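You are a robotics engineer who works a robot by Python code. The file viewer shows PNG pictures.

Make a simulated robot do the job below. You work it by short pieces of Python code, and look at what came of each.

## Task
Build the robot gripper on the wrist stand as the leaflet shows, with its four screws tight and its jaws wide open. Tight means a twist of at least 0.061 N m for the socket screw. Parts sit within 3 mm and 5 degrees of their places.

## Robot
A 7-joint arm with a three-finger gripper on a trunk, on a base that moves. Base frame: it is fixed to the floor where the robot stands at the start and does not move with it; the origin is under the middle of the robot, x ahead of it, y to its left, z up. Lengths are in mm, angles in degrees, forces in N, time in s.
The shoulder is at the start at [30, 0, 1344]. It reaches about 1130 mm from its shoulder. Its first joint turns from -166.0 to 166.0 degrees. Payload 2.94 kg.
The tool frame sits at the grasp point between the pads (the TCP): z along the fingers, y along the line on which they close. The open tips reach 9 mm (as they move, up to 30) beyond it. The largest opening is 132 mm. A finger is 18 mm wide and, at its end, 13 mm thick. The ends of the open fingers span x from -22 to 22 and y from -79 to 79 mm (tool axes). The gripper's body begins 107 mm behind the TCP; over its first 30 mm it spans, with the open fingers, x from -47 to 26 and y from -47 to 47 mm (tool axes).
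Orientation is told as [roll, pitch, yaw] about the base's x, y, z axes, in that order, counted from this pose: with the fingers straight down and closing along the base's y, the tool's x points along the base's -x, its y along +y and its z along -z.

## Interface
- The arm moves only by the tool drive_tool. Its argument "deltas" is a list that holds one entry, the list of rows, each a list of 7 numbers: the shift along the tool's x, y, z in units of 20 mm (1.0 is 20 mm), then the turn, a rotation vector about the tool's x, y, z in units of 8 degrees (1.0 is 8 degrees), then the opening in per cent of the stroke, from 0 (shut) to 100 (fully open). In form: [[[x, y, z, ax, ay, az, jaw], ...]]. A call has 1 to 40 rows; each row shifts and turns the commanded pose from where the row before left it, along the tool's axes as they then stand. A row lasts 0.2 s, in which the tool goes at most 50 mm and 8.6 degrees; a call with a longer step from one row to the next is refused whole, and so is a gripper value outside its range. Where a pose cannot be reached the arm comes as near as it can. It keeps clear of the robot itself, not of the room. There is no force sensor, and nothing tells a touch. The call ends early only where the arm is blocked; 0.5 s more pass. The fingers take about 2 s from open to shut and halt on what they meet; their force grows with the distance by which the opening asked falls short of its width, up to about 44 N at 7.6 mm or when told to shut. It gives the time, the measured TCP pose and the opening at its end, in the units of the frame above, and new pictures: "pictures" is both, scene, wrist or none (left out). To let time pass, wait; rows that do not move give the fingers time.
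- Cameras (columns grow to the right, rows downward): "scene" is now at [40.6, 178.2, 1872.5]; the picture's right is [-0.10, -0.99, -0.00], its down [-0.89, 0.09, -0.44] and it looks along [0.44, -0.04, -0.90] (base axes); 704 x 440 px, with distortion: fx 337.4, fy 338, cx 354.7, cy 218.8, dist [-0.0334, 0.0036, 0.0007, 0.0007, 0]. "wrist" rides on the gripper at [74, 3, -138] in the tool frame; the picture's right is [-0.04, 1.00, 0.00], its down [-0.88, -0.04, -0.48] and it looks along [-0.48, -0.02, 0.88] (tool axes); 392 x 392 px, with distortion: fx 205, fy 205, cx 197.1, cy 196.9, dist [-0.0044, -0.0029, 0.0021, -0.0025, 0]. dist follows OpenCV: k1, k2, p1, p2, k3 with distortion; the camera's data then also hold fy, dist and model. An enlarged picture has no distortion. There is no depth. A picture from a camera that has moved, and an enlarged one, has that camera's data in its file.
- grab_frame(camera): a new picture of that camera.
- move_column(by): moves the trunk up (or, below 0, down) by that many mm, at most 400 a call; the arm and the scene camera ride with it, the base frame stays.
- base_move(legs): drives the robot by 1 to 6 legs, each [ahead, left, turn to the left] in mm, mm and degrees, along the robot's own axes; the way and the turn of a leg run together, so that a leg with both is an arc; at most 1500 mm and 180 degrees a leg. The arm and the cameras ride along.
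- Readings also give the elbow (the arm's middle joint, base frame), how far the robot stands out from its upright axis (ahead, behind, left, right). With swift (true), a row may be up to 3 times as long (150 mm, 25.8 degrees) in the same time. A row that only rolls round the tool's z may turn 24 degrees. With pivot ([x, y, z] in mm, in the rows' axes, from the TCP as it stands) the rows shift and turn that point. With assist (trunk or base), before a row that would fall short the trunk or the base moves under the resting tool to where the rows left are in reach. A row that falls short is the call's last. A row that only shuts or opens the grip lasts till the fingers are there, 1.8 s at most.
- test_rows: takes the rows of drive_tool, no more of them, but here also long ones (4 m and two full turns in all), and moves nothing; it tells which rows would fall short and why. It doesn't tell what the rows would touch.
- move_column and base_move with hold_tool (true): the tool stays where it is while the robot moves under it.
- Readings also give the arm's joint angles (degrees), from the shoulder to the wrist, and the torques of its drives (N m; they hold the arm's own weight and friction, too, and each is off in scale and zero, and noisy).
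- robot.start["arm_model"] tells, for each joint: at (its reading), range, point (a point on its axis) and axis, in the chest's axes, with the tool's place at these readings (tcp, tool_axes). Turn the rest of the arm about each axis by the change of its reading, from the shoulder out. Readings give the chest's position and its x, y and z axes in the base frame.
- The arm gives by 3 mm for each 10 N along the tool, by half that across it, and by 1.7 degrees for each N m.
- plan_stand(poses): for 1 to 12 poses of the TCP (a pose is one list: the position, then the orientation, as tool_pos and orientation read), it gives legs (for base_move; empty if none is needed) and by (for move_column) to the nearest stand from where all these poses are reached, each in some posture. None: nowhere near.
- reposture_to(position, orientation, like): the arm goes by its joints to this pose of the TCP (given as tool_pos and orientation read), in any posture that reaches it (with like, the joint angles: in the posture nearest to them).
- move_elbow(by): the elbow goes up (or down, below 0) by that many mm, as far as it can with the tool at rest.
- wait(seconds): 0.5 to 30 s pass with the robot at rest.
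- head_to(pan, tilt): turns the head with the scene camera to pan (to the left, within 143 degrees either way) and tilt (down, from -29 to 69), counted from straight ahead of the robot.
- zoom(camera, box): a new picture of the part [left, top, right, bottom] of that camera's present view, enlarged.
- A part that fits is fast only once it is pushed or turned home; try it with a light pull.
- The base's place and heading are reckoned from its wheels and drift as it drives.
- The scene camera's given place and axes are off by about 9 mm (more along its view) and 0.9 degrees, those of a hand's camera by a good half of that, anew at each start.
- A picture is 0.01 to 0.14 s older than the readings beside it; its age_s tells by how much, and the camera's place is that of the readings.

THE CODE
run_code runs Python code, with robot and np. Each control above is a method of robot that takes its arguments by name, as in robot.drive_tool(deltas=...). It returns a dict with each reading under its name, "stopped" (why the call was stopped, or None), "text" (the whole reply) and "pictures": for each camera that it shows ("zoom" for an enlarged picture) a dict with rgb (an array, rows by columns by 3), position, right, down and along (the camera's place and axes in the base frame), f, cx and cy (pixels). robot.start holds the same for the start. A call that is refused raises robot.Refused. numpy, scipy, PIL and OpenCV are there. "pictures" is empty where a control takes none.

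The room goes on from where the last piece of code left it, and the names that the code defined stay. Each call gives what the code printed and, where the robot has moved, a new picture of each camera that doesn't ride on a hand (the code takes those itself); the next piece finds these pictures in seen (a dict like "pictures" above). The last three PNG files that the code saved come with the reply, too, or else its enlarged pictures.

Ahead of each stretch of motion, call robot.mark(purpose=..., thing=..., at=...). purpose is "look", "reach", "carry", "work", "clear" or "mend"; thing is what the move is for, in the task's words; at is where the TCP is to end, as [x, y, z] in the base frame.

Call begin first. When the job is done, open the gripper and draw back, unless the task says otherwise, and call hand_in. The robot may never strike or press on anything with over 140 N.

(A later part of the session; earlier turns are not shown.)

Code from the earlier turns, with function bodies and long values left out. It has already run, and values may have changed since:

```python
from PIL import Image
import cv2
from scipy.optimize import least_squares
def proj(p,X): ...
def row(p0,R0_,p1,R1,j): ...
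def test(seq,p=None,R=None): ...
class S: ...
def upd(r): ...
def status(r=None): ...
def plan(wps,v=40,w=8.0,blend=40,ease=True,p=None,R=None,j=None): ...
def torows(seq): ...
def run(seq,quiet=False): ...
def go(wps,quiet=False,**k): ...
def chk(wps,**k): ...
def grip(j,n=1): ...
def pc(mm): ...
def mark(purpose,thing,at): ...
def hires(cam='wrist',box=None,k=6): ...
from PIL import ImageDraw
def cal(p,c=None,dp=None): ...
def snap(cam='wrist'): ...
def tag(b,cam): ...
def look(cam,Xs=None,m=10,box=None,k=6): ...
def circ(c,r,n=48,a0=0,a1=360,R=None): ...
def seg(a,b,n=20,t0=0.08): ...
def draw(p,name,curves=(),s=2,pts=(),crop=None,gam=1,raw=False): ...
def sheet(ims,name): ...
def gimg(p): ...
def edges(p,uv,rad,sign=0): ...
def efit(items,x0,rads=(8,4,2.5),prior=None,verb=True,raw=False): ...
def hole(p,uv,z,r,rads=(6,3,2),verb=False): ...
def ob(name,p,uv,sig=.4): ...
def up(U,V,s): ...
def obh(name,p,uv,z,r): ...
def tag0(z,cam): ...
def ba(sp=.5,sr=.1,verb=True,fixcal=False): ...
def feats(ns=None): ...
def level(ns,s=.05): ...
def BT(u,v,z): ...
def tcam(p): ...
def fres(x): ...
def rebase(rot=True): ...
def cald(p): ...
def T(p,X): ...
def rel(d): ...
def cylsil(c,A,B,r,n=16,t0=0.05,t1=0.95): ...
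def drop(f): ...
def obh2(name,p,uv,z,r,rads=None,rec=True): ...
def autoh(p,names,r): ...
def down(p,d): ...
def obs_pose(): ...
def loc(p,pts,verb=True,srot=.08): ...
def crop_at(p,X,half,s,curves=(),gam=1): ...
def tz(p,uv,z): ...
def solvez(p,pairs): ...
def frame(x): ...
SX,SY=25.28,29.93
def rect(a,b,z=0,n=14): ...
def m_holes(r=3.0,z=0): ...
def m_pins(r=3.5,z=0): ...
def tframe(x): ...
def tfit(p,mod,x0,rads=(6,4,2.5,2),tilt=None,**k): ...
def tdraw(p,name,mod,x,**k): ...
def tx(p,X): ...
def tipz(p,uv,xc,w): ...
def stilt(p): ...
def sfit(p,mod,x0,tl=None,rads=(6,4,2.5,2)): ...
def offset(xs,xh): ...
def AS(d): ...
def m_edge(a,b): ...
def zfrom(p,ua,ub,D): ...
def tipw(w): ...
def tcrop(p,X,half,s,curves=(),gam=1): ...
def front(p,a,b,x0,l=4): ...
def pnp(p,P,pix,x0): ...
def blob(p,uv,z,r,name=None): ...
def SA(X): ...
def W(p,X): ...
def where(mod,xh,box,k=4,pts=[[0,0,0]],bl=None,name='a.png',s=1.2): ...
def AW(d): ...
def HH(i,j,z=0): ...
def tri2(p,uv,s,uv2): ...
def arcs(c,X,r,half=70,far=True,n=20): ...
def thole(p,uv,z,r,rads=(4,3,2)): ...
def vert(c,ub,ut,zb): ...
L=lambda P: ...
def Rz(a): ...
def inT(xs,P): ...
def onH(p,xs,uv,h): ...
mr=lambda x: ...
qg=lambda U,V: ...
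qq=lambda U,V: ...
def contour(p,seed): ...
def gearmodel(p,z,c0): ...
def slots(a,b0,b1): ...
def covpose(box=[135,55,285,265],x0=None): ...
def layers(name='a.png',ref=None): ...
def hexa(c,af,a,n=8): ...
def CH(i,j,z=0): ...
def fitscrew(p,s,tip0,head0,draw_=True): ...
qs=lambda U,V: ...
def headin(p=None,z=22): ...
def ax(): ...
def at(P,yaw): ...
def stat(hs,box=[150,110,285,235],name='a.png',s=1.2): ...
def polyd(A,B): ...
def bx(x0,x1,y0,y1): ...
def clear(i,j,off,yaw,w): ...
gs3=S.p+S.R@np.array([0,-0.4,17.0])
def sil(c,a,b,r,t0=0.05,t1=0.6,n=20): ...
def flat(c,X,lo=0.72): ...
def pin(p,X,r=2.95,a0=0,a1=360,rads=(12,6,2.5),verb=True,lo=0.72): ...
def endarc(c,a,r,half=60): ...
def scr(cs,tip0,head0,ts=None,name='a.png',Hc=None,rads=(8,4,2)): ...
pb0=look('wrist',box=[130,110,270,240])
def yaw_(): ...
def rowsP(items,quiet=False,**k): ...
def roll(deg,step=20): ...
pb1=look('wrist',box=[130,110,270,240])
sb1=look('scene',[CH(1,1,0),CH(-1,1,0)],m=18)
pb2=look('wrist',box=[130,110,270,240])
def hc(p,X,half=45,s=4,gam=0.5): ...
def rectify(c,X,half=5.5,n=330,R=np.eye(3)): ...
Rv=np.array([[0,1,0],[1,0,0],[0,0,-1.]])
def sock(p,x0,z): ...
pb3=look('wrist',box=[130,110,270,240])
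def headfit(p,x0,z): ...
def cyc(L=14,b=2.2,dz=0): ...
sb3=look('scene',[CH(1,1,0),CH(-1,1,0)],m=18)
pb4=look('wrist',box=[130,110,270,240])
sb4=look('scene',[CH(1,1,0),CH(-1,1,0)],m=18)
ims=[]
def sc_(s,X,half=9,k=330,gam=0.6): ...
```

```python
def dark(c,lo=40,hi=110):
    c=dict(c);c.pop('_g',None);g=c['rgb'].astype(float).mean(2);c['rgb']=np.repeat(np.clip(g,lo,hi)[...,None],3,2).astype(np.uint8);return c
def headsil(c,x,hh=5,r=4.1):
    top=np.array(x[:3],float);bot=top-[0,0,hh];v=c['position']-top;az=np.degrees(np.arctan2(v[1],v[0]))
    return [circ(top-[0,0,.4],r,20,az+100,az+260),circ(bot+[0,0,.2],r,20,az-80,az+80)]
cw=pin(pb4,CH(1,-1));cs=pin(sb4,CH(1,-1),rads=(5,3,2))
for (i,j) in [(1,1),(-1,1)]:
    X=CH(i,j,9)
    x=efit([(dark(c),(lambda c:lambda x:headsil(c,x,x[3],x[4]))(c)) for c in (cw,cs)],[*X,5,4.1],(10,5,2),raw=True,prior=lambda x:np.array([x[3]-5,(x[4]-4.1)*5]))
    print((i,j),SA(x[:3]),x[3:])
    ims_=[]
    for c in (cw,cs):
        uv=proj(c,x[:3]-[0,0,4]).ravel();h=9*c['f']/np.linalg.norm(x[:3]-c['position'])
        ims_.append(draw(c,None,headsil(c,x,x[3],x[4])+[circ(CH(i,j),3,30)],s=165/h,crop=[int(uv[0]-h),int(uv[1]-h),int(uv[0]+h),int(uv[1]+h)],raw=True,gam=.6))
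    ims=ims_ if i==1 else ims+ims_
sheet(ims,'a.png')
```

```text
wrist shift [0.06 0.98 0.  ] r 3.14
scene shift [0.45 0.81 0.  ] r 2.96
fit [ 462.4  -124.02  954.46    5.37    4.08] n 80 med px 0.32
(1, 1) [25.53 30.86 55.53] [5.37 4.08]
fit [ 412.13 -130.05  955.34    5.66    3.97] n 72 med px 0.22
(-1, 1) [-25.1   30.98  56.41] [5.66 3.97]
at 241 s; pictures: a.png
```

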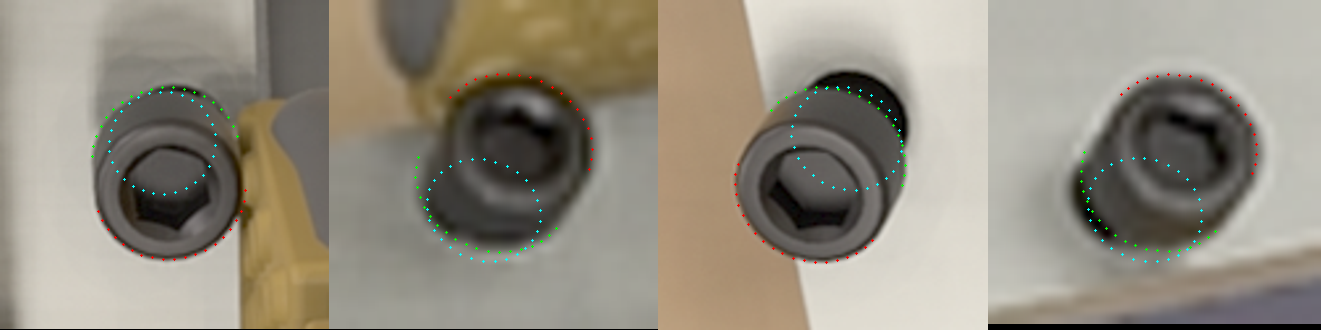

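```python
def covfit(p,hs=((1,-1),(-1,-1)),verb=False):
    """picture posed from the cover's own features (holes, slots, left edge)"""
    return p
def tmatch(a,b,uva,half,uvb=None,gam=0.5,mask=None):
    ga=((a['rgb'].astype(np.float32).mean(2)/255)**gam).astype(np.float32);gb=((b['rgb'].astype(np.float32).mean(2)/255)**gam).astype(np.float32)
    uva=np.array(uva,float);uvb=uva if uvb is None else np.array(uvb,float)
    t=cv2.getRectSubPix(ga,(2*half+1,2*half+1),tuple(uva));best=None
    def f(d):
        w=cv2.getRectSubPix(gb,(2*half+1,2*half+1),tuple(uvb+d));m=np.ones_like(t,bool) if mask is None else mask
        A=np.c_[w[m],np.ones(m.sum())];k=np.linalg.lstsq(A,t[m],rcond=None)[0];return (A@k-t[m])
    cand=[(np.sum(f(np.array([dx,dy],float))**2),dx,dy) for dx in range(-6,7,2) for dy in range(-6,7,2)];_,dx,dy=min(cand)
    r=least_squares(f,np.array([dx,dy])+0.3,diff_step=None,x_scale=1,jac=lambda d:np.stack([(f(d+e)-f(d-e))/.5 for e in np.eye(2)*.25],1));return uvb+r.x
ca,cb=cald(sb3),cald(sb4)
for nm,X,h in [('head2',CH(1,1,6),11),('head1',CH(-1,1,6),14),('holeFR',CH(-1,-1),12),('holeBR',CH(1,-1),12)]:
    uv=proj(cs,np.array([X])).ravel()
    try: print('scene',nm,(tmatch(sb4,sb3,uv,h)-uv).round(2))
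    except Exception as e: print(nm,e)
print('px/mm scene',cs['f']/np.linalg.norm(cs['position']-CH(1,1)), 'down 1mm',np.diff(proj(cs,np.array([CH(1,1,6),CH(1,1,5)])),axis=0))
yy,xx=np.mgrid[-34:35,-34:35];ring=(np.hypot(xx,yy)>19)&(np.hypot(xx,yy)<34)&(xx<18)&(yy>-10)
for q in (pb3,pb2):
  for nm,X,h,m in [('head2',AW([25.53,30.86,55.5]),34,ring),('head1',AW([-25.1,30.98,56.4]),34,None),('post',AW([0,41.7,64.6]),55,None),('holeFR',CH(-1,-1),26,None),('holeBR',CH(1,-1),22,None)]:
    uv=proj(cw,np.array([X])).ravel();print('wrist',nm,(tmatch(pb4,q,uv,h,mask=m)-uv).round(2))
print('down 1mm',np.diff(proj(cw,np.array([CH(1,1,9),CH(1,1,8)])),axis=0))
```

```text
scene head2 [-0.05  0.05]
scene head1 [-0.24  0.24]
scene holeFR [-0.39  0.26]
scene holeBR [0.09 0.37]
px/mm scene 1.878325561555759 down 1mm [[-0.46  0.84]]
wrist head2 [-0.08 -1.51]
wrist head1 [-1.22 -2.03]
wrist post [-0.78 -2.59]
wrist holeFR [-0.61 -1.06]
wrist holeBR [-0.01 -1.1 ]
wrist head2 [-4.35 -0.67]
wrist head1 [-5.46 -2.2 ]
wrist post [-5.14 -2.24]
wrist holeFR [-4.54 -1.27]
wrist holeBR [-3.96 -0.62]
down 1mm [[-0.32 -2.47]]
at 241 s; pictures: none, as the robot has not moved
```

```python
rowsP([('s',[0,2.2,0]),('s',[0,1.3,0]),('s',[7,0,0]),('s',[7,0,0])])
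pb5=look('wrist',box=[130,110,270,240])
rowsP([('s',[0,-2.2,0]),('s',[0,-1.5,0]),('s',[-2,0,0]),('s',[-4,0,0]),('s',[-4,0,0]),('s',[-4,0,0])])
pb6=look('wrist',box=[130,110,270,240])
ims=[]
for q,x0,z in [(pb4,[19.4,2.4],23),(pb5,[5.5,0],23),(pb6,[19.4,2.4],23)]:
    x,I=sock(q,x0,z);print(x);ims.append(I)
sheet(ims,'b.png')
for nm,X,h,m in [('head2',AW([25.53,30.86,55.5]),34,ring),('head1',AW([-25.1,30.98,56.4]),34,None),('post',AW([0,41.7,64.6]),55,None),('holeBR',CH(1,-1),22,None)]:
    uv=proj(cw,np.array([X])).ravel();print('wrist',nm,(tmatch(pb4,pb6,uv,h,mask=m)-uv).round(2))
```

```text
t 242.0 pos [ 463.9 -130.2  977.4] d [ 1.14  0.58 -1.  ] ori [0.2, -0.4, -84.9] cmd [  0.   0. -85.] w 12.5 stop None 
  J [16.8, 15.9, 46.8, 99.3, -0.6, 17.6, 68.7] T [-0.79, -22.14, -18.78, -5.74, 0.09, -0.15, 0.0]
t 243.7 pos [ 462.1 -145.6  977.4] d [ 1.81 -0.55 -1.  ] ori [0.5, -0.2, -85.0] cmd [  0.   0. -85.] w 12.8 stop None 
  J [18.7, 16.0, 46.7, 99.0, 0.2, 17.6, 66.1] T [0.73, -22.47, -17.84, -4.11, -0.32, 0.65, 0.02]
[18.96  2.42]
[ 5.4  -0.39]
[18.89  2.41]
wrist head2 [-0.04  0.54]
wrist head1 [-0.45  0.97]
wrist post [-0.21  0.81]
wrist holeBR [0.12 0.58]
at 244 s; pictures: scene, b.png
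```

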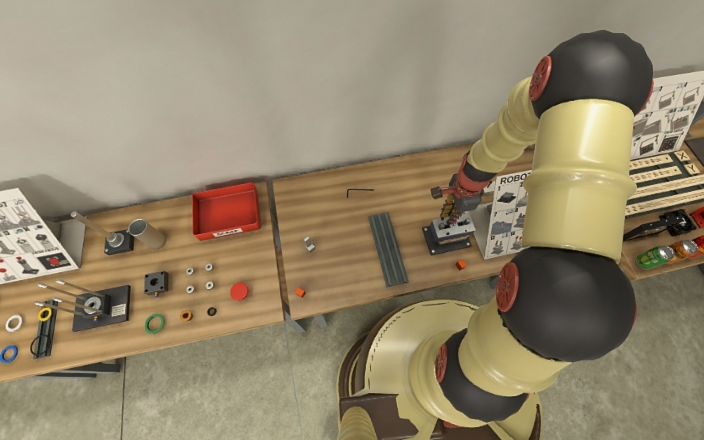

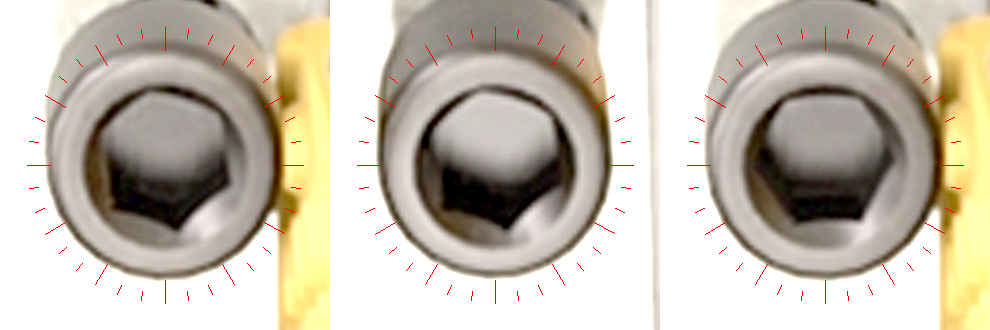

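```python
rowsP([('s',[0,2.2,0]),('s',[0,1.3,0]),('s',[7,0,0]),('s',[7,0,0]),('s',[0,-2.2,0]),('s',[0,-1.9,0])])
qs_=[look('wrist',box=[175,135,240,200])]
for k in range(5):
    r=rowsP([('s',[-2.8,0,0])],quiet=True);print(r['joint torques'])
    qs_.append(look('wrist',box=[175,135,240,200]))
ims=[]
for k,q in enumerate(qs_):
    x,I=sock(q,[5.4+2.7*k,2.4],23);print(x);ims.append(I.resize((260,260)))
sheet(ims,'b.png')
```

```text
t 245.2 pos [ 460.9 -131.3  977.9] d [ 2.42 -0.14 -0.5 ] ori [0.5, -0.3, -84.9] cmd [  0.   0. -85.] w 13.2 stop None 
  J [17.0, 15.5, 47.0, 99.8, -0.2, 17.1, 68.1] T [0.31, -21.42, -17.01, -3.7, -0.12, 0.77, 0.02]
[0.51, -22.09, -17.75, -3.78, -0.18, 0.68, 0.0]
[0.28, -20.98, -17.66, -4.25, -0.33, 0.77, 0.04]
[0.4, -21.31, -17.55, -4.01, -0.36, 0.69, 0.04]
[0.66, -22.02, -16.95, -3.76, -0.34, 0.57, 0.0]
[0.44, -21.29, -17.74, -4.29, -0.18, 0.76, -0.06]
[5.56 2.45]
[8.52 2.54]
[11.19  2.47]
[14.    2.38]
[16.44  2.33]
[18.83  2.4 ]
at 248 s; pictures: scene, b.png
```

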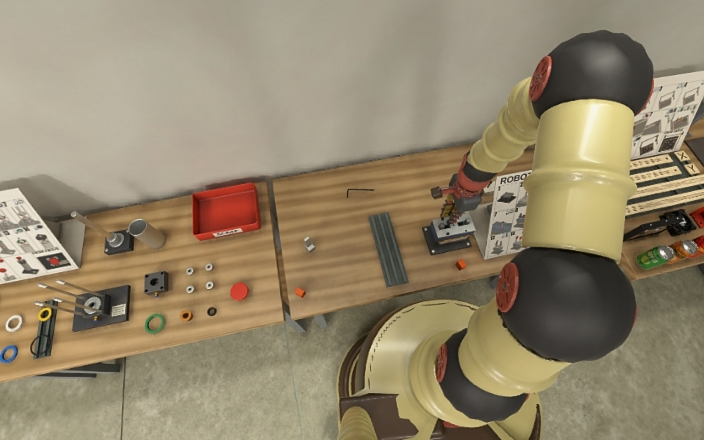

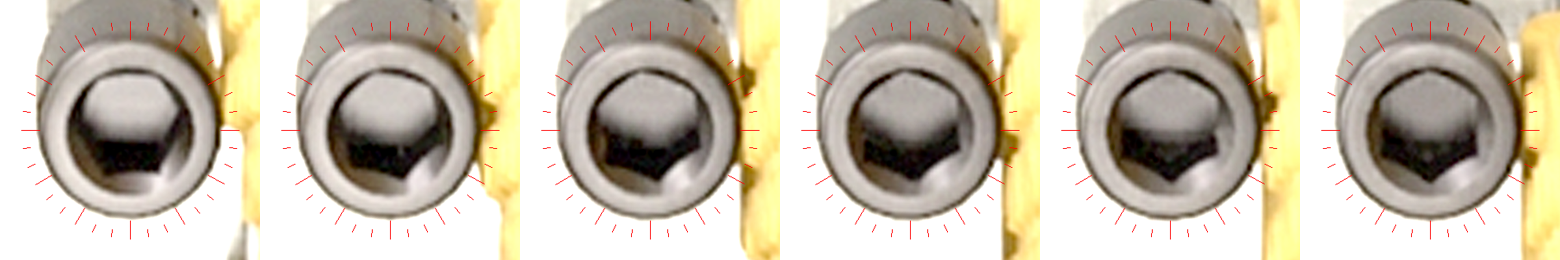

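```python
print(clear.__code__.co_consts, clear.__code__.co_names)
for yw in range(-100,40,6): print(yw,np.round(clear(1,1,6.4,yw,11.5),1),end='; ')
print()
cw6=pin(pb6,CH(1,-1))
xp=efit([(cw6,lambda x:rect_(x))],[0,41.7,0],(10,5,2),raw=True) if False else None
im=rectify(cw6,AW([0,41.7,64.6]),half=12,n=480,R=np.stack([AS([1,0,0]),AS([0,1,0]),[0,0,1]],1))
I=Image.fromarray(im);d=ImageDraw.Draw(I);d.rectangle([240-120,240-120,240+120,240+120],outline='red');I.save('a.png')
```

```text
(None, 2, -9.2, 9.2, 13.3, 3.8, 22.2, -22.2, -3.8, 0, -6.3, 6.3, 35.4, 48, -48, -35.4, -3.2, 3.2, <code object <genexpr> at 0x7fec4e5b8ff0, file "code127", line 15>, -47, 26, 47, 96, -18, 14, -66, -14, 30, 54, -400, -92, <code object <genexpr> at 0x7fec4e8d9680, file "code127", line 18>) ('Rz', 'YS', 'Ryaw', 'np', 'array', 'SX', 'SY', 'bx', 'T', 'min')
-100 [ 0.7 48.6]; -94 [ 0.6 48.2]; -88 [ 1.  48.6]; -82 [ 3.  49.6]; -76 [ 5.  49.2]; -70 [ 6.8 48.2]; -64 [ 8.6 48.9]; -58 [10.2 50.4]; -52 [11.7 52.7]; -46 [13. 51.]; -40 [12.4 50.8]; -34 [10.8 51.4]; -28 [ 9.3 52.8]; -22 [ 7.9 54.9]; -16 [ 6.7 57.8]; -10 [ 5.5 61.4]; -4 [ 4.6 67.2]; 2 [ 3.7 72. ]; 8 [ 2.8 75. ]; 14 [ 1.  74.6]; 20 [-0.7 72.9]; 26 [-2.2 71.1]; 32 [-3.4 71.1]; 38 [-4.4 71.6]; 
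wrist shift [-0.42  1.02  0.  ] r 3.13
at 248 s; pictures: a.png
```

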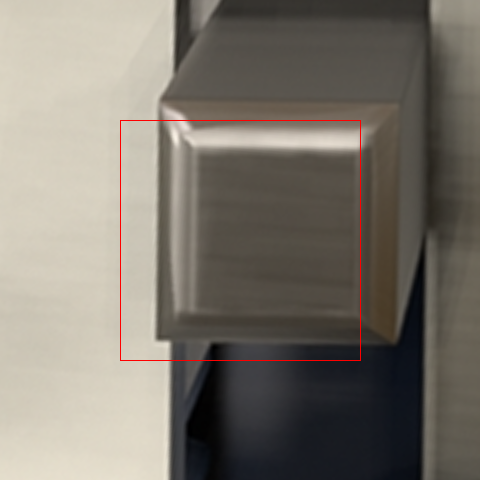

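```python
OFF=np.array([6.4,0,0])
A2=pb5['cmd'][0]+pb5['cmd'][1]@np.array([5.3,-0.3,0]);print(SA(A2))
d=S.R.T@(A2-S.R@OFF-S.p);print(d)
rowsP([('s',[0,d[1]*.6,0],11.5),('s',[d[0]*.5,d[1]*.4,0]),('s',[d[0]*.5,0,0])]+roll(-91,19))
pc0=look('wrist',box=[130,110,270,240])
x,I=sock(pc0,[6.6,0],23.9);print(x)
draw(pc0,'a.png',s=1.2);I.save('b.png')
```

```text
[24.95 29.42 79.47]
[12.9  4.   0. ]
Traceback (most recent call last):
  File "code149", line 5, in <module>
    rowsP([('s',[0,d[1]*.6,0],11.5),('s',[d[0]*.5,d[1]*.4,0]),('s',[d[0]*.5,0,0])]+roll(-91,19))
    ~~~~~^^^^^^^^^^^^^^^^^^^^^^^^^^^^^^^^^^^^^^^^^^^^^^^^^^^^^^^^^^^^^^^^^^^^^^^^^^^^^^^^^^^^^^^
  File "code139", line 16, in rowsP
    r=robot.drive_tool(deltas=[[[float(x) for x in w] for w in rows[i:i+40]]],pivot=[float(x) for x in OFF],**k)
Refused: row 4 steps farther than a row can; nothing moved
at 248 s; pictures: scene
```

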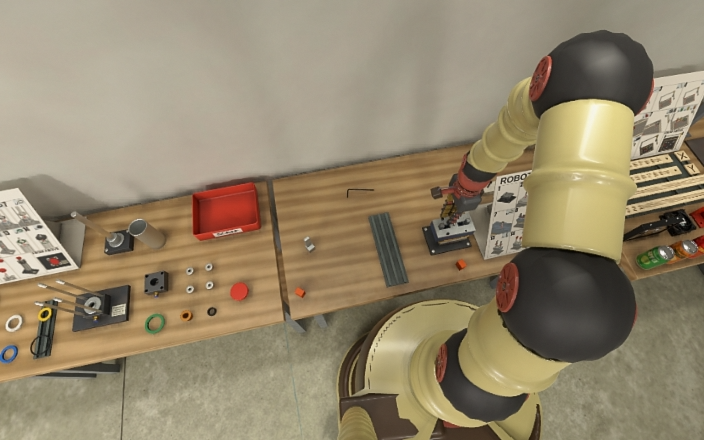

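```python
def roll(deg,step=17):
    n=int(np.ceil(abs(deg)/step));return [('r',deg/n)]*n
rowsP([('s',[0,d[1]*.6,0]),('s',[d[0]*.5,d[1]*.4,0]),('s',[d[0]*.5,0,0])]+roll(-90))
pc0=look('wrist',box=[130,110,270,240])
x,I=sock(pc0,[6.6,0],23.9);print(x)
draw(pc0,'a.png',s=1.2);I.save('b.png')
```

```text
t 250.5 pos [ 469. -124.  978.] d [ 0.62  0.97 -0.4 ] ori [0.0, 0.1, 5.1] cmd [0. 0. 5.] w 12.3 stop None 
  J [15.9, 16.5, 46.2, 98.8, 0.1, 18.1, -21.2] T [-0.6, -22.75, -19.61, -5.96, -0.05, 0.05, 0.06]
[ 5.58 -0.42]
at 250 s; pictures: scene, a.png, b.png
```

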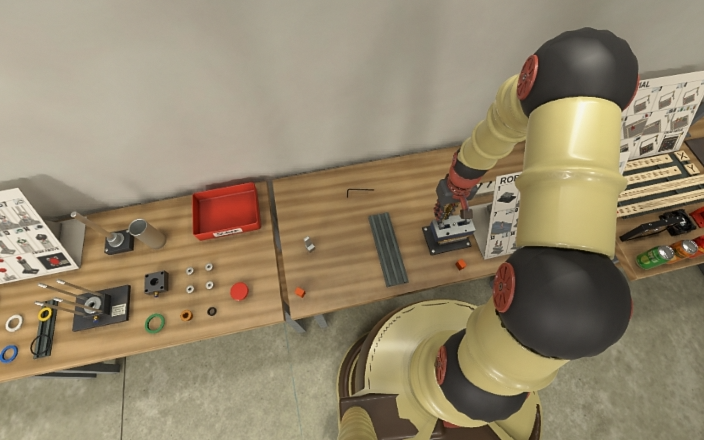

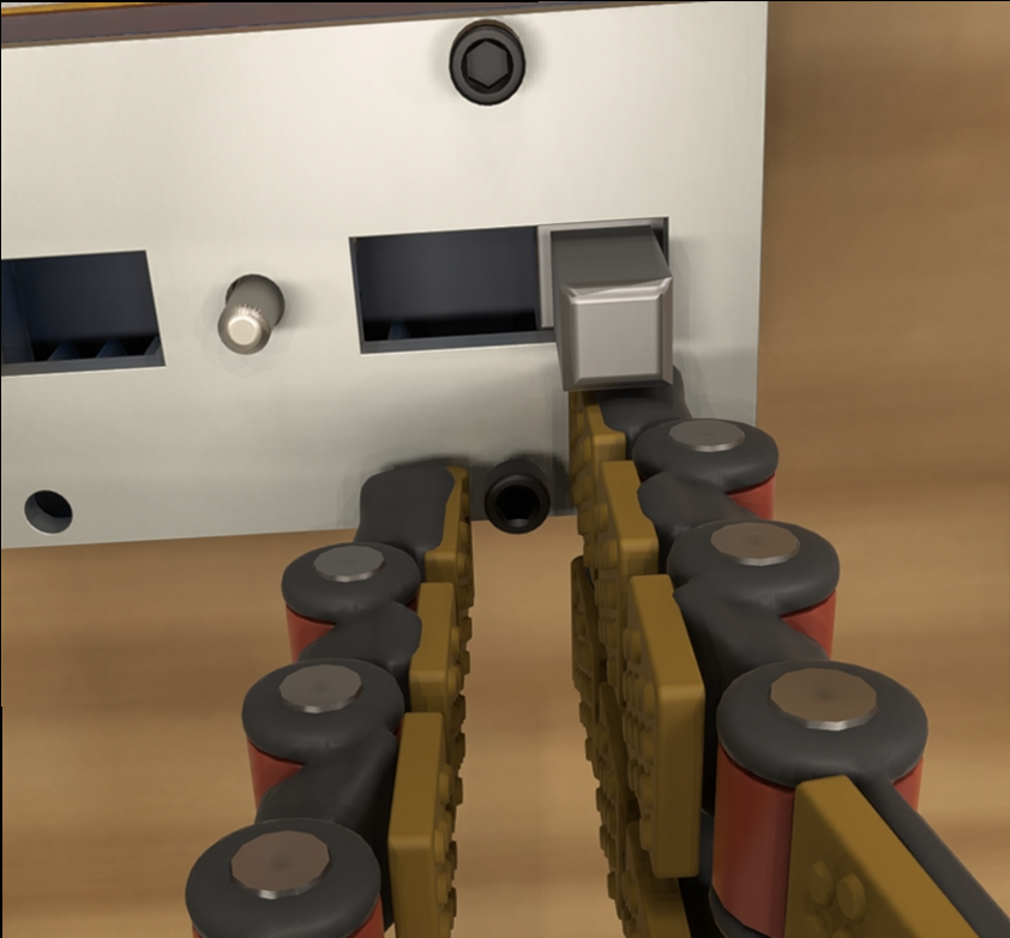

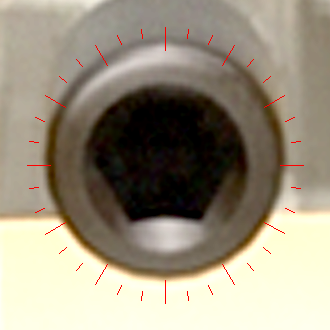

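```python
rowsP([('s',[-0.4,-0.2,0]),('j',2.5)],quiet=True)
pc1=look('wrist',box=[175,150,240,215])
rowsP(roll(90))
pc2=look('wrist',box=[175,150,240,215])
ims=[]
for q in (pc0,pc1,pc2):
    x,I=sock(q,[6.2,0],23.9);print(x);ims.append(I)
sheet(ims,'b.png')
```

```text
t 253.3 pos [ 463.2 -131.2  978.5] d [0.23 0.87 0.1 ] ori [0.0, 0.2, -85.1] cmd [  0.   0. -85.] w 7.9 stop None 
  J [17.1, 16.3, 46.3, 99.3, 0.6, 17.9, 67.5] T [-0.59, -22.42, -19.45, -6.52, 0.04, -0.55, 0.03]
[ 5.58 -0.42]
[ 5.87 -0.01]
[ 5.88 -0.04]
at 253 s; pictures: scene, b.png
```

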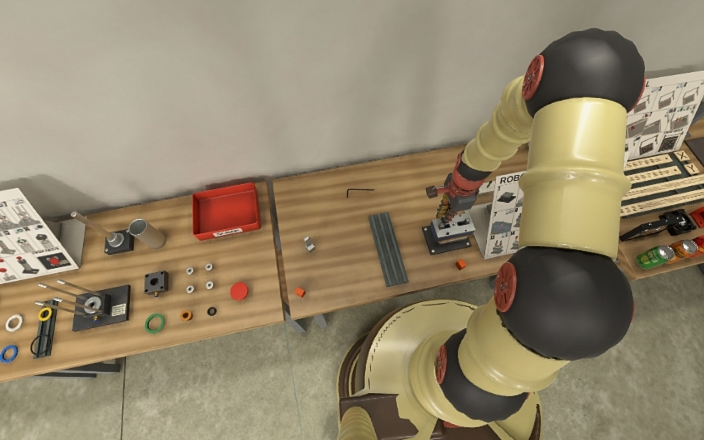

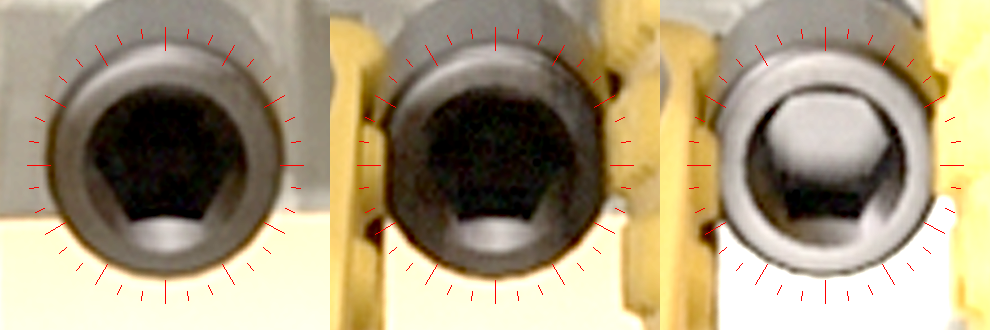

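```python
def stroke(a,op=11.3,cl=2.5): return [('j',op)]+roll(-a)+[('j',cl)]+roll(a)
rowsP(stroke(90)*2,quiet=True)
rowsP(stroke(90))
pc3=look('wrist',box=[130,110,270,240]);sc3=look('scene',[CH(1,1,0),CH(-1,1,0)],m=18)
x,I=sock(pc3,[6.2,0],24.9);print(x)
sheet([I,sc_(sb1,CH(1,1,5)),sc_(sc3,CH(1,1,5))],'b.png');draw(pc3,'a.png',s=1.2)
```

```text
t 267.4 pos [ 463.3 -131.2  978.2] d [ 0.33  0.87 -0.2 ] ori [-0.1, -0.1, -85.1] cmd [  0.   0. -85.] w 7.9 stop None 
  J [17.0, 16.8, 45.5, 99.9, -0.4, 17.6, 68.5] T [-0.54, -23.03, -20.1, -6.37, -0.17, -0.1, 0.16]
[ 5.66 -0.03]
at 267 s; pictures: scene, b.png, a.png
```

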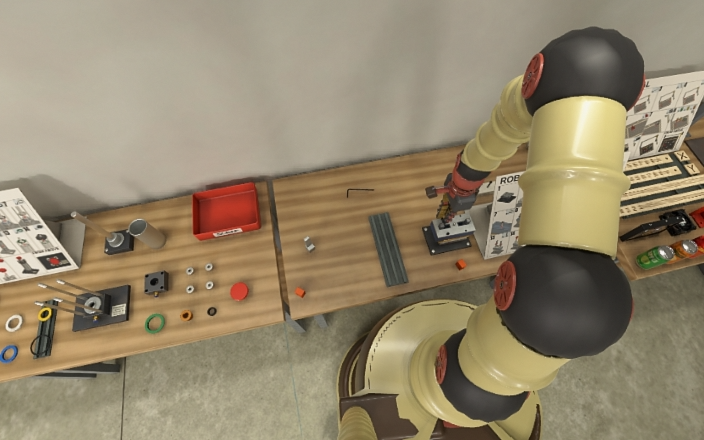

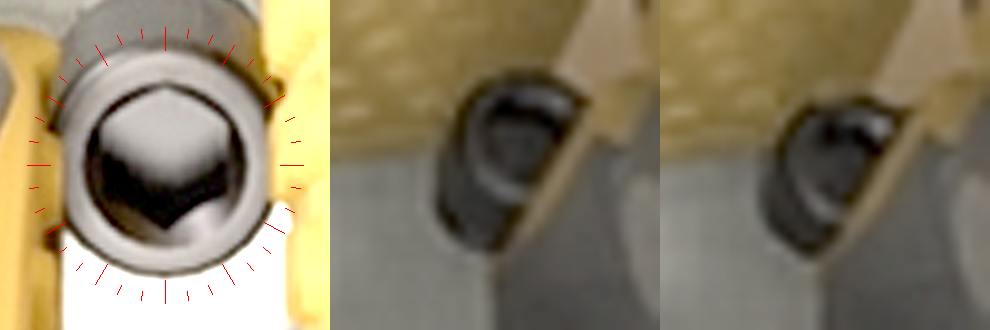

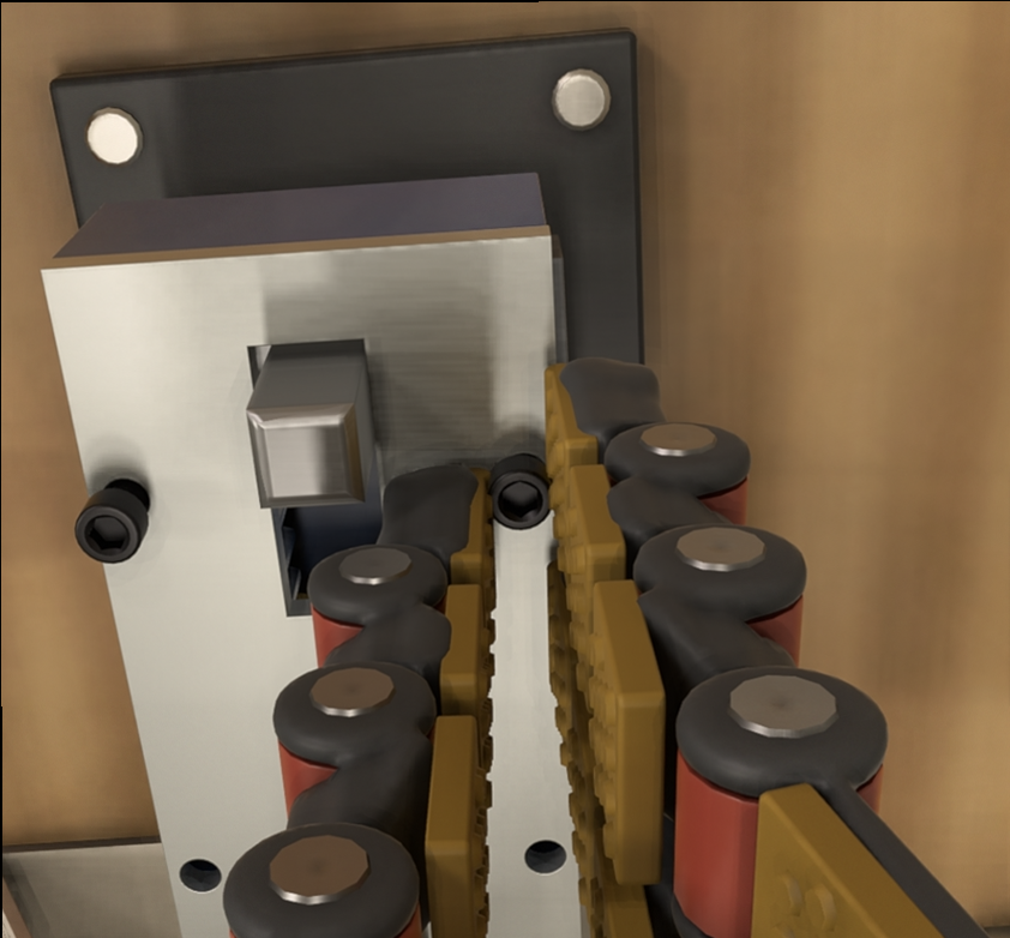

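```python
def drop_(pa,pb_,X,verb=True):
    c=pin(pa,CH(1,-1),verb=False);out={}
    for nm,Y,h,m in [('head2',X,34,(np.hypot(xx,yy)>19)&(np.hypot(xx,yy)<32)&(np.abs(xx)<18)&(yy>0)),('head1',AW([-25.1,30.98,56.4]),34,None),('post',AW([1.9,42.7,64.6]),55,None),('holeBR',CH(1,-1),22,None)]:
        uv=proj(c,np.array([Y])).ravel();out[nm]=tmatch(pa,pb_,uv,h,mask=m)-uv
    print({k:v.round(2) for k,v in out.items()},'down 1mm',np.diff(proj(c,np.array([X,X-[0,0,1]])),axis=0))
drop_(pb1,pc3,AW([25.5,30.7,56]))
c=pin(sb1,CH(1,-1),rads=(5,3,2),verb=False)
y2,x2=np.mgrid[-11:12,-11:12]
for nm,X,h,m in [('head2',CH(1,1,9),11,(x2+0.6*y2<3)&(y2<4)),('head1',CH(-1,1,6),14,None),('holeFR',CH(-1,-1),12,None),('holeBR',CH(1,-1),12,None)]:
    uv=proj(c,np.array([X])).ravel();print('scene',nm,(tmatch(sb1,sc3,uv,h,mask=m)-uv).round(2))
```

```text
{'head2': array([-0.33, -5.35]), 'head1': array([ 2.66, -2.35]), 'post': array([ 2.43, -1.97]), 'holeBR': array([-0.12, -2.21])} down 1mm [[-0.14 -2.83]]
scene head2 [-1.02  2.15]
scene head1 [-0.36  0.23]
scene holeFR [-0.27  0.17]
scene holeBR [-0.39  0.1 ]
at 267 s; pictures: none, as the robot has not moved
```

```python
for (i,j) in [(-1,-1),(1,-1),(-1,1)]:
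    for off in (6.4,-6.4):
        print((i,j),off,' '.join('%d:%.0f/%.0f'%(yw,*clear(i,j,off,yw,11.3)) for yw in range(-200,151,8) if clear(i,j,off,yw,11.3)[0]>0))
print(covpose())
```

```text
(-1, -1) 6.4 -200:7/9 -192:6/20 -184:5/32 -176:3/39 -168:2/32 -112:0/31 -104:1/27 -96:1/21 -88:1/13 -8:4/16 0:4/9 8:3/16 16:1/23 72:1/29 80:1/30 88:1/35 96:2/38 104:5/26 112:7/15 120:10/4 128:12/-6 136:13/-7 144:11/-7
(-1, -1) -6.4 -120:2/34 -112:1/31 -104:1/27 -96:1/21 -88:0/18 -40:1/23 -32:2/22 -24:3/20 -16:5/26 -8:7/29 0:9/22 8:7/16 16:10/23 24:11/29 32:8/33 40:6/35 48:4/36 56:3/35 64:2/33 72:1/29 80:1/24 88:1/23 96:0/29 136:1/-19 144:2/-18
(1, -1) 6.4 -136:3/5 -128:2/0 -120:0/-6 -80:0/-10 -72:1/-11 -64:1/-11 -56:1/-9 -48:2/-2 -40:3/-5 -32:5/-8 -24:7/-6 -16:9/-1 -8:11/6 0:9/11 8:8/15 16:9/15 24:6/14 32:4/11 40:3/12 48:2/14 56:1/16 104:1/-24 112:1/-26 120:1/-16 128:1/-7 136:1/3
(1, -1) -6.4 -176:2/14 -168:4/15 -160:5/15 -152:6/13 -144:8/10 -136:10/5 -128:12/0 -120:13/1 -112:11/4 -104:9/7 -96:7/5 -88:4/1 -80:2/3 -72:1/2 -64:1/1 -56:0/3 0:1/11 8:3/15 16:4/15 24:2/14 104:1/-26 112:1/-26 120:1/-16 128:0/-7
(-1, 1) 6.4 -200:8/69 -192:10/72 -184:11/72 -176:8/74 -168:10/79 -160:7/84 -152:5/87 -144:3/86 -136:3/84 -128:1/78 -80:0/52 -72:1/58 -64:1/61 -56:1/61 -48:2/59 40:1/85 48:2/81 56:1/76 104:1/38 112:1/42 120:1/44 128:1/43 136:2/44 144:4/51
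(-1, 1) -6.4 -184:0/70 -176:2/73 -168:4/79 -160:5/84 -152:0/87 -80:1/65 -72:1/71 -64:1/74 -56:0/74 0:1/70 8:3/76 16:4/82 24:6/86 32:7/87 40:9/85 48:11/81 56:13/75 64:12/69 72:10/73 80:8/70 88:6/56 96:3/39 104:1/25 112:1/30 120:1/31 128:0/31
fit [-24.17 -23.92  31.34  91.44   0.1   -0.26] n 143 med px 0.16
loc dp [-1.11  0.48  0.18  0.01  0.02  0.04] res 0.05060177269723454 true-cmd [ 0.1   1.21 -1.41] true [ 463.08 -130.86  976.99]
cover in stand [ 0.52  0.58 46.88] yaw -0.5725991494445143
({'position': array([ 460.8,  -57.2, 1115.1]), 'right': array([ 1.  ,  0.04, -0.  ]), 'down': array([ 0.04, -0.88,  0.48]), 'along': array([ 0.02, -0.48, -0.88]), 'f': 820.0, 'cx': np.float64(249.74567901234568), 'cy': np.float64(574.1829903297793), 'age_s': 0.04, 'rgb': array([[[  0,   0,   0],
        [  0,   0,   0],
        [  0,   0,   0],
        ...,
        [  0,   0,   0],
        [  0,   0,   0],
        [  0,   0,   0]],

       [[  0,   0,   0],
        [  0,   0,   0],
        [  0,   0,   0],
        ...,
        [154, 118,  78],
        [154, 118,  77],
        [155, 117,  77]],

       [[  0,   0,   0],
        [153, 119,  80],
        [155, 120,  82],
        ...,
        [156, 119,  79],
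        [156, 118,  78],
        [154, 117,  78]],

       ...,

       [[  0,   0,   0],
        [  0,   0,   0],
        [128,  96,  60],
        ...,
        [  0,   0,   0],
        [  0,   0,   0],
        [  0,   0,   0]],

       [[  0,   0,   0],
        [  0,   0,   0],
        [128,  96,  60],
        ...,
        [  0,   0,   0],
        [  0,   0,   0],
        [  0,   0,   0]],

       [[  0,   0,   0],
        [  0,   0,   0],
        [127,  96,  60],
        ...,
        [  0,   0,   0],
        [  0,   0,   0],
        [  0,   0,   0]]], shape=(846, 606, 3), dtype=uint8), 'cam': 'wrist', 'k': 134, 'w': 7.9, 'cmd': (array([ 462.97, -132.07,  978.4 ]), array([[-0.09,  1.  ,  0.  ],
       [ 1.  ,  0.09,  0.  ],
       [ 0.  ,  0.  , -1.  ]])), 'tR': array([[-0.09,  1.  , -0.  ],
       [ 1.  ,  0.09, -0.  ],
       [-0.  , -0.  , -1.  ]]), 'tp': array([ 464.19, -131.34,  976.82]), '_g': [array([[  0.95,   2.63,   3.46, ...,  42.16,  42.15,  42.24],
       [ 10.48,  28.9 ,  38.01, ..., 116.09, 115.98, 115.98],
       [ 31.35,  86.44, 113.76, ..., 152.1 , 151.79, 151.29],
       ...,
       [  2.91,  31.98,  95.76, ...,  15.5 ,   1.38,   0.03],
       [  2.91,  32.02,  95.76, ...,  15.74,   1.4 ,   0.03],
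       [  2.9 ,  31.9 ,  95.37, ...,  15.96,   1.42,   0.03]], shape=(846, 606), dtype=float32), array([[  0.74,   2.04,   2.68, ...,  32.17,  32.15,  32.02],
       [  8.14,  22.43,  29.47, ...,  88.53,  88.35,  87.97],
       [ 24.31,  66.97,  88.1 , ..., 115.89, 115.42, 115.02],
       ...,
       [  2.18,  24.02,  71.98, ...,  14.48,   1.29,   0.03],
       [  2.19,  24.07,  72.11, ...,  14.72,   1.31,   0.03],
       [  2.19,  24.07,  72.  , ...,  14.94,   1.33,   0.03]], shape=(846, 606), dtype=float32), array([[ 0.5 ,  1.38,  1.83, ..., 21.25, 21.11, 21.05],
       [ 5.49, 15.17, 20.11, ..., 58.53, 58.18, 58.02],
       [16.4 , 45.36, 60.14, ..., 76.72, 76.33, 76.22],
       ...,
       [ 1.36, 14.94, 44.88, ..., 13.32,  1.19,  0.02],
       [ 1.37, 15.05, 45.12, ..., 13.29,  1.19,  0.02],
       [ 1.37, 15.05, 45.03, ..., 13.28,  1.18,  0.02]], shape=(846, 606), dtype=float32)]}, array([-24.17, -23.92,  31.34,  91.44,   0.1 ,  -0.26]))
at 267 s; pictures: 1001_zoom.png, 1002_zoom.png, 1003_zoom.png
```

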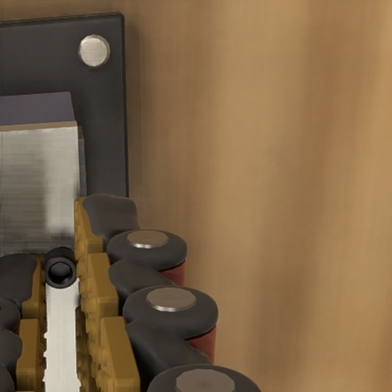

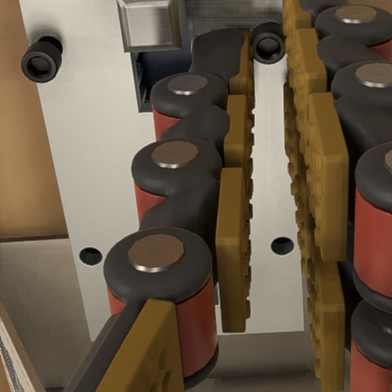

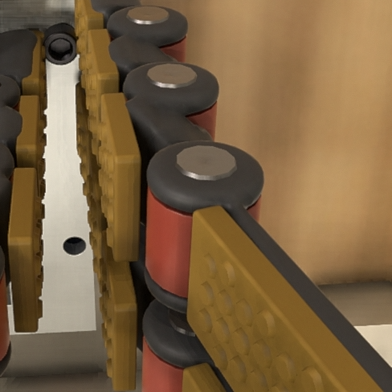

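```python
A2=ax().copy();print(SA(A2))
mark('clear','screw',S.p+[0,0,60])
rowsP([('j',11.3)],quiet=True)
gs2=gs3+BT(0,35,0);hv=gs2+[0,0,17];p0=S.p.copy()
mark('reach','screw',gs2)
go([(p0+[0,0,24],None,None,16),(p0+[0,0,70],None,pc(17)),(BT(563,-190,1050),-83.6,None),(BT(563,-405,1050),None,None),(hv,None,None,30)],v=45)
p=look('wrist',box=[168,125,233,190])
x,I=sock(p,[6.4,0],39.3);print(x)
sheet([draw(p,None,s=1.2),I],'a.png')
```

```text
[25.35 29.2  79.47]
t 272.4 pos [ 605.5 -339.3  947.8] d [1.23 0.73 0.4 ] ori [-0.1, -0.1, -83.6] cmd [  0.    0.  -83.6] w 16.7 stop None 
  J [30.6, 43.5, 31.8, 68.1, 0.0, 36.3, 53.0] T [-0.99, -34.31, -23.36, -9.62, -0.02, -0.18, 0.04]
[ 5.77 -0.46]
at 272 s; pictures: scene, a.png
```

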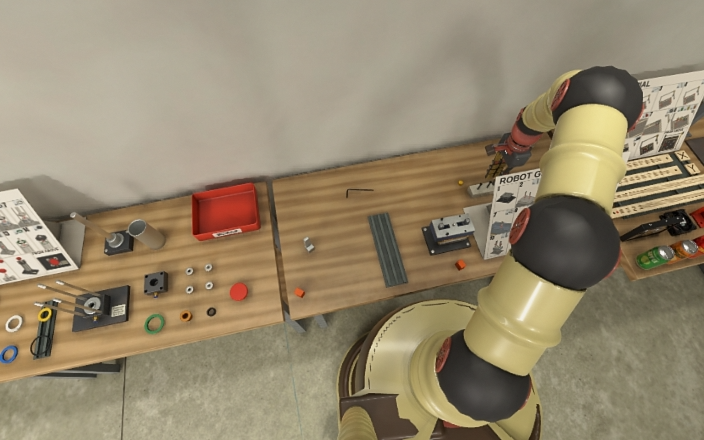

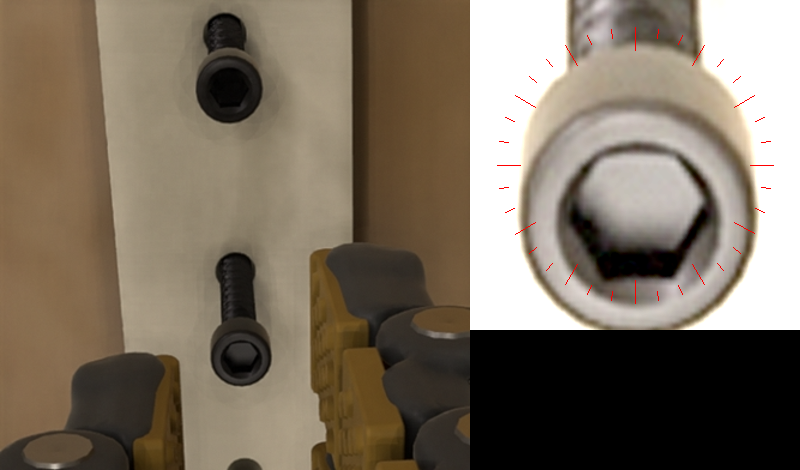

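```python
x,I=sock(p,[3.9,-0.4],39.3);print(x)
gs2=S.p+S.R@np.array([x[0]-6.4,x[1],17.0])
go([(gs2,None,None,8)],quiet=True)
grip(pc(2.5))
p=look('wrist',box=[168,150,233,215])
x,I2=sock(p,[6.4,0],22.3);print(x)
sheet([draw(p,None,s=1.2),I,I2],'a.png')
```

```text
[ 3.82 -0.34]
t 274.8 pos [ 605.7 -341.8  929.9] d [ 1.47  0.83 -0.5 ] ori [-0.1, 0.0, -83.6] cmd [  0.    0.  -83.6] w 8.0 stop None 
  J [30.8, 45.5, 31.8, 66.8, 0.1, 35.6, 52.7] T [-0.74, -34.12, -23.47, -9.74, 0.02, -0.07, 0.04]
[ 7.04 -0.02]
at 275 s; pictures: scene, a.png
```

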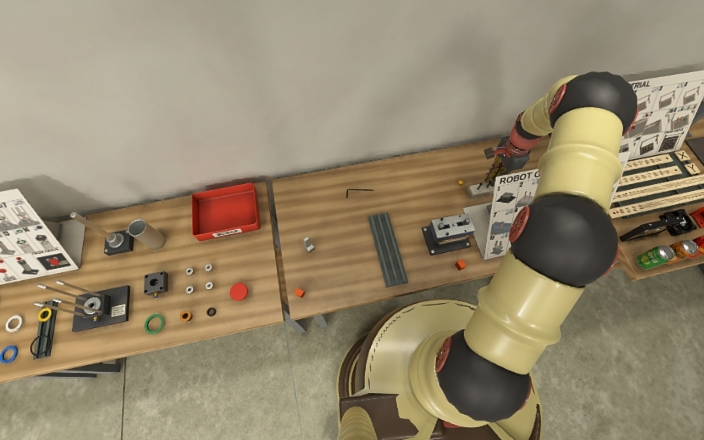

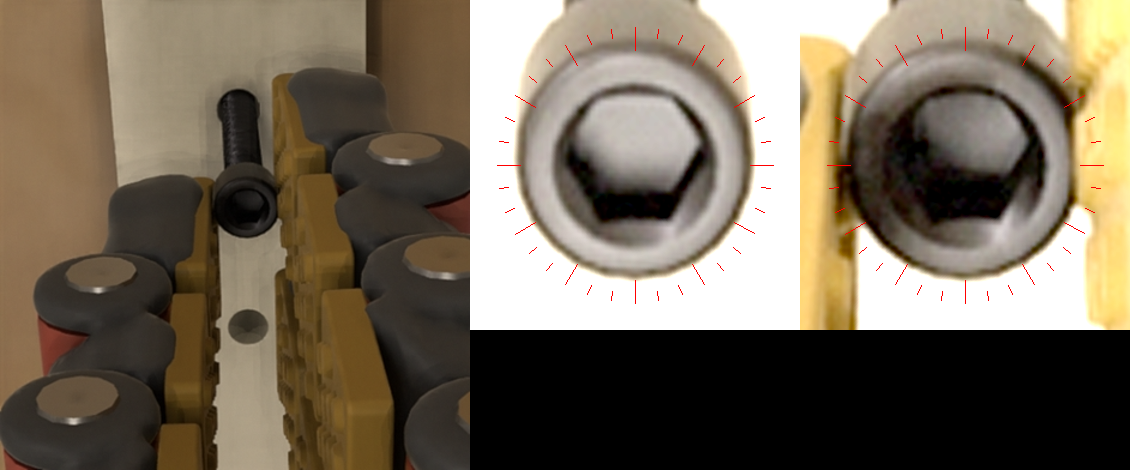

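```python
OFF=np.array([7.0,0,0])
A3=A2+AS([0,-2*SY+0.3,0]);A3[2]=1034.4
hv=at(A3,-83.2);p0=S.p.copy()
mark('carry','screw',hv-[0,0,57])
go([(p0+[0,0,32],None,None,14),(p0+[0,0,130],None,None,40),(BT(563,-235,1060),None,None),(hv+[0,0,24],-83.2,None),(hv,None,None,14)],v=45,blend=30)
Hc=CH(1,-1)
p=look('wrist',box=[140,95,270,215]); s=look('scene',[Hc,Hc+[0,0,70]],m=18)
cw=pin(p,Hc);cs=pin(s,Hc,rads=(5,3,2))
x=scr([cw,cs],Hc+[0,0,9],Hc,Hc=Hc,rads=(16,8,4,2))
print('tip-hole',SA(x[:3])-SA(Hc),'tip',SA(x[:3]),'head',SA([x[3],x[4],x[2]+57]))
```

```text
t 278.2 pos [ 470.6 -191.2 1035.1] d [0.14 0.56 0.7 ] ori [-0.1, 0.0, -83.0] cmd [  0.    0.  -83.2] w 8.0 stop None 
  J [23.6, 13.4, 41.6, 99.3, 0.0, 25.6, 59.5] T [-1.15, -23.17, -19.96, -7.65, 0.07, -0.11, 0.1]
wrist shift [-0.96  0.96  0.  ] r 3.17
scene shift [0.46 0.61 0.  ] r 3.05
fit [ 469.13 -182.97  946.48  469.1  -182.87] n 105 med px 0.10
tip-hole [-0.39  0.81  0.55] tip [ 25.06 -28.47  47.55] head [ 25.05 -28.37 104.55]
at 278 s; pictures: scene, a.png
```

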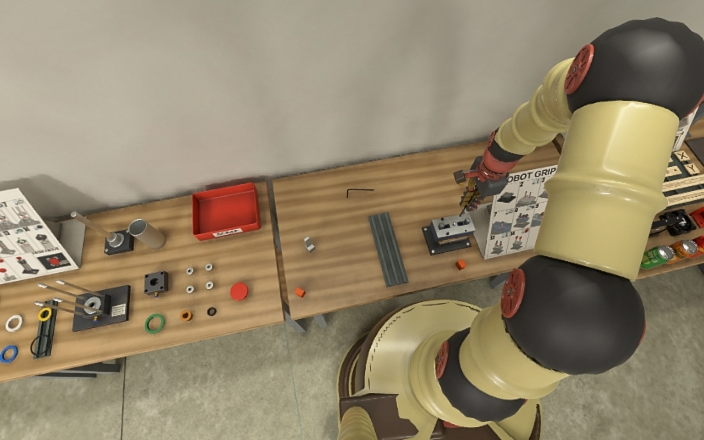

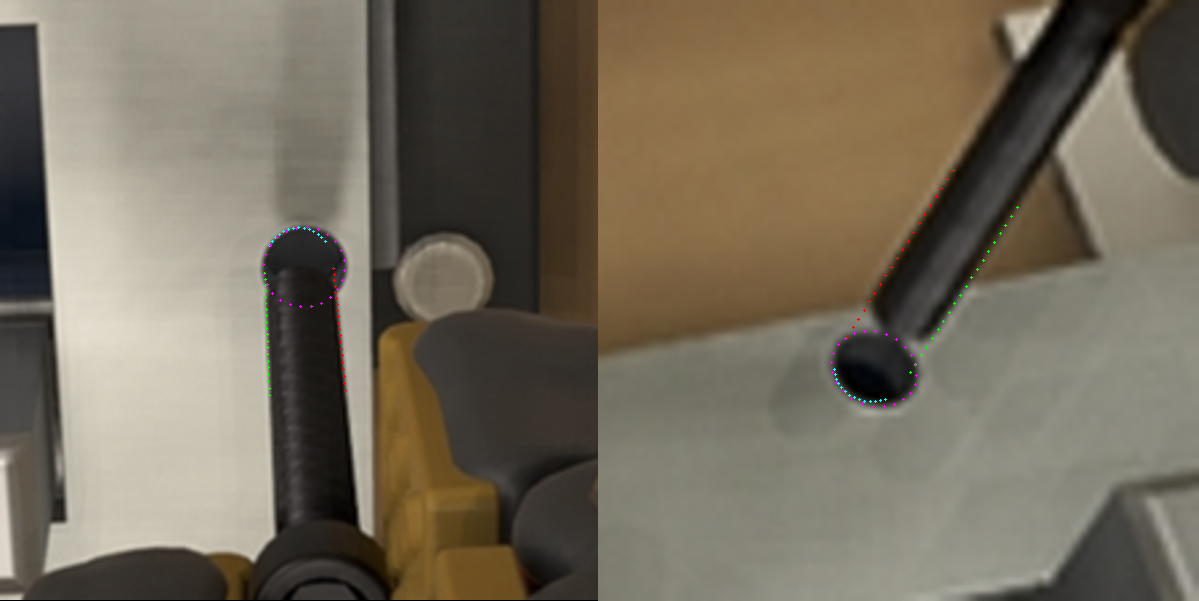

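```python
x=scr([cw,cs],x[:3]+[0,0,9],x[3:5],Hc=Hc,rads=(4,3,2))
print('tip-hole',SA(x[:3])-SA(Hc),'tip',SA(x[:3]),'head',SA([x[3],x[4],x[2]+57]))
```

```text
fit [ 469.09 -182.86  955.57  469.17 -183.05] n 107 med px 0.06
tip-hole [-0.4   0.92  9.64] tip [ 25.05 -28.36  56.64] head [ 25.1  -28.55 113.64]
at 278 s; pictures: a.png
```

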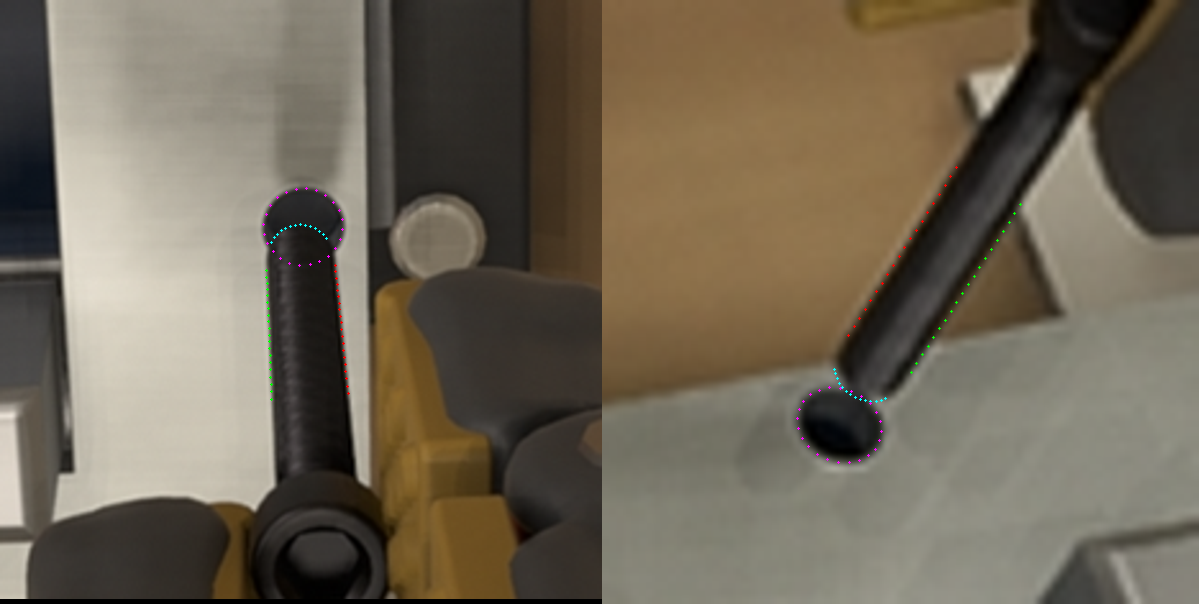

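```python
p0=S.p+AS([0.3,-1.1,0])
go([(p0+[0,0,-4],None,None,3),(p0+[0,0,-19],None,None,4)],blend=1)
p=look('wrist',box=[165,120,235,215]);x,I=sock(p,[7,0],22.3);print(x)
sl=look('scene',box=[430,120,540,240])
draw(p,'a.png',s=1.3);draw(sl,'b.png',s=1.3)
```

```text
t 279.9 pos [ 472.2 -191.5 1015.6] d [1.31 1.32 0.2 ] ori [-0.1, 0.0, -83.0] cmd [  0.    0.  -83.2] w 8.0 stop None 
  J [23.7, 15.4, 42.5, 98.1, 0.1, 23.9, 59.4] T [-0.45, -23.64, -20.18, -7.45, 0.08, -0.17, 0.02]
[ 6.98 -0.01]
at 280 s; pictures: scene, a.png, b.png
```

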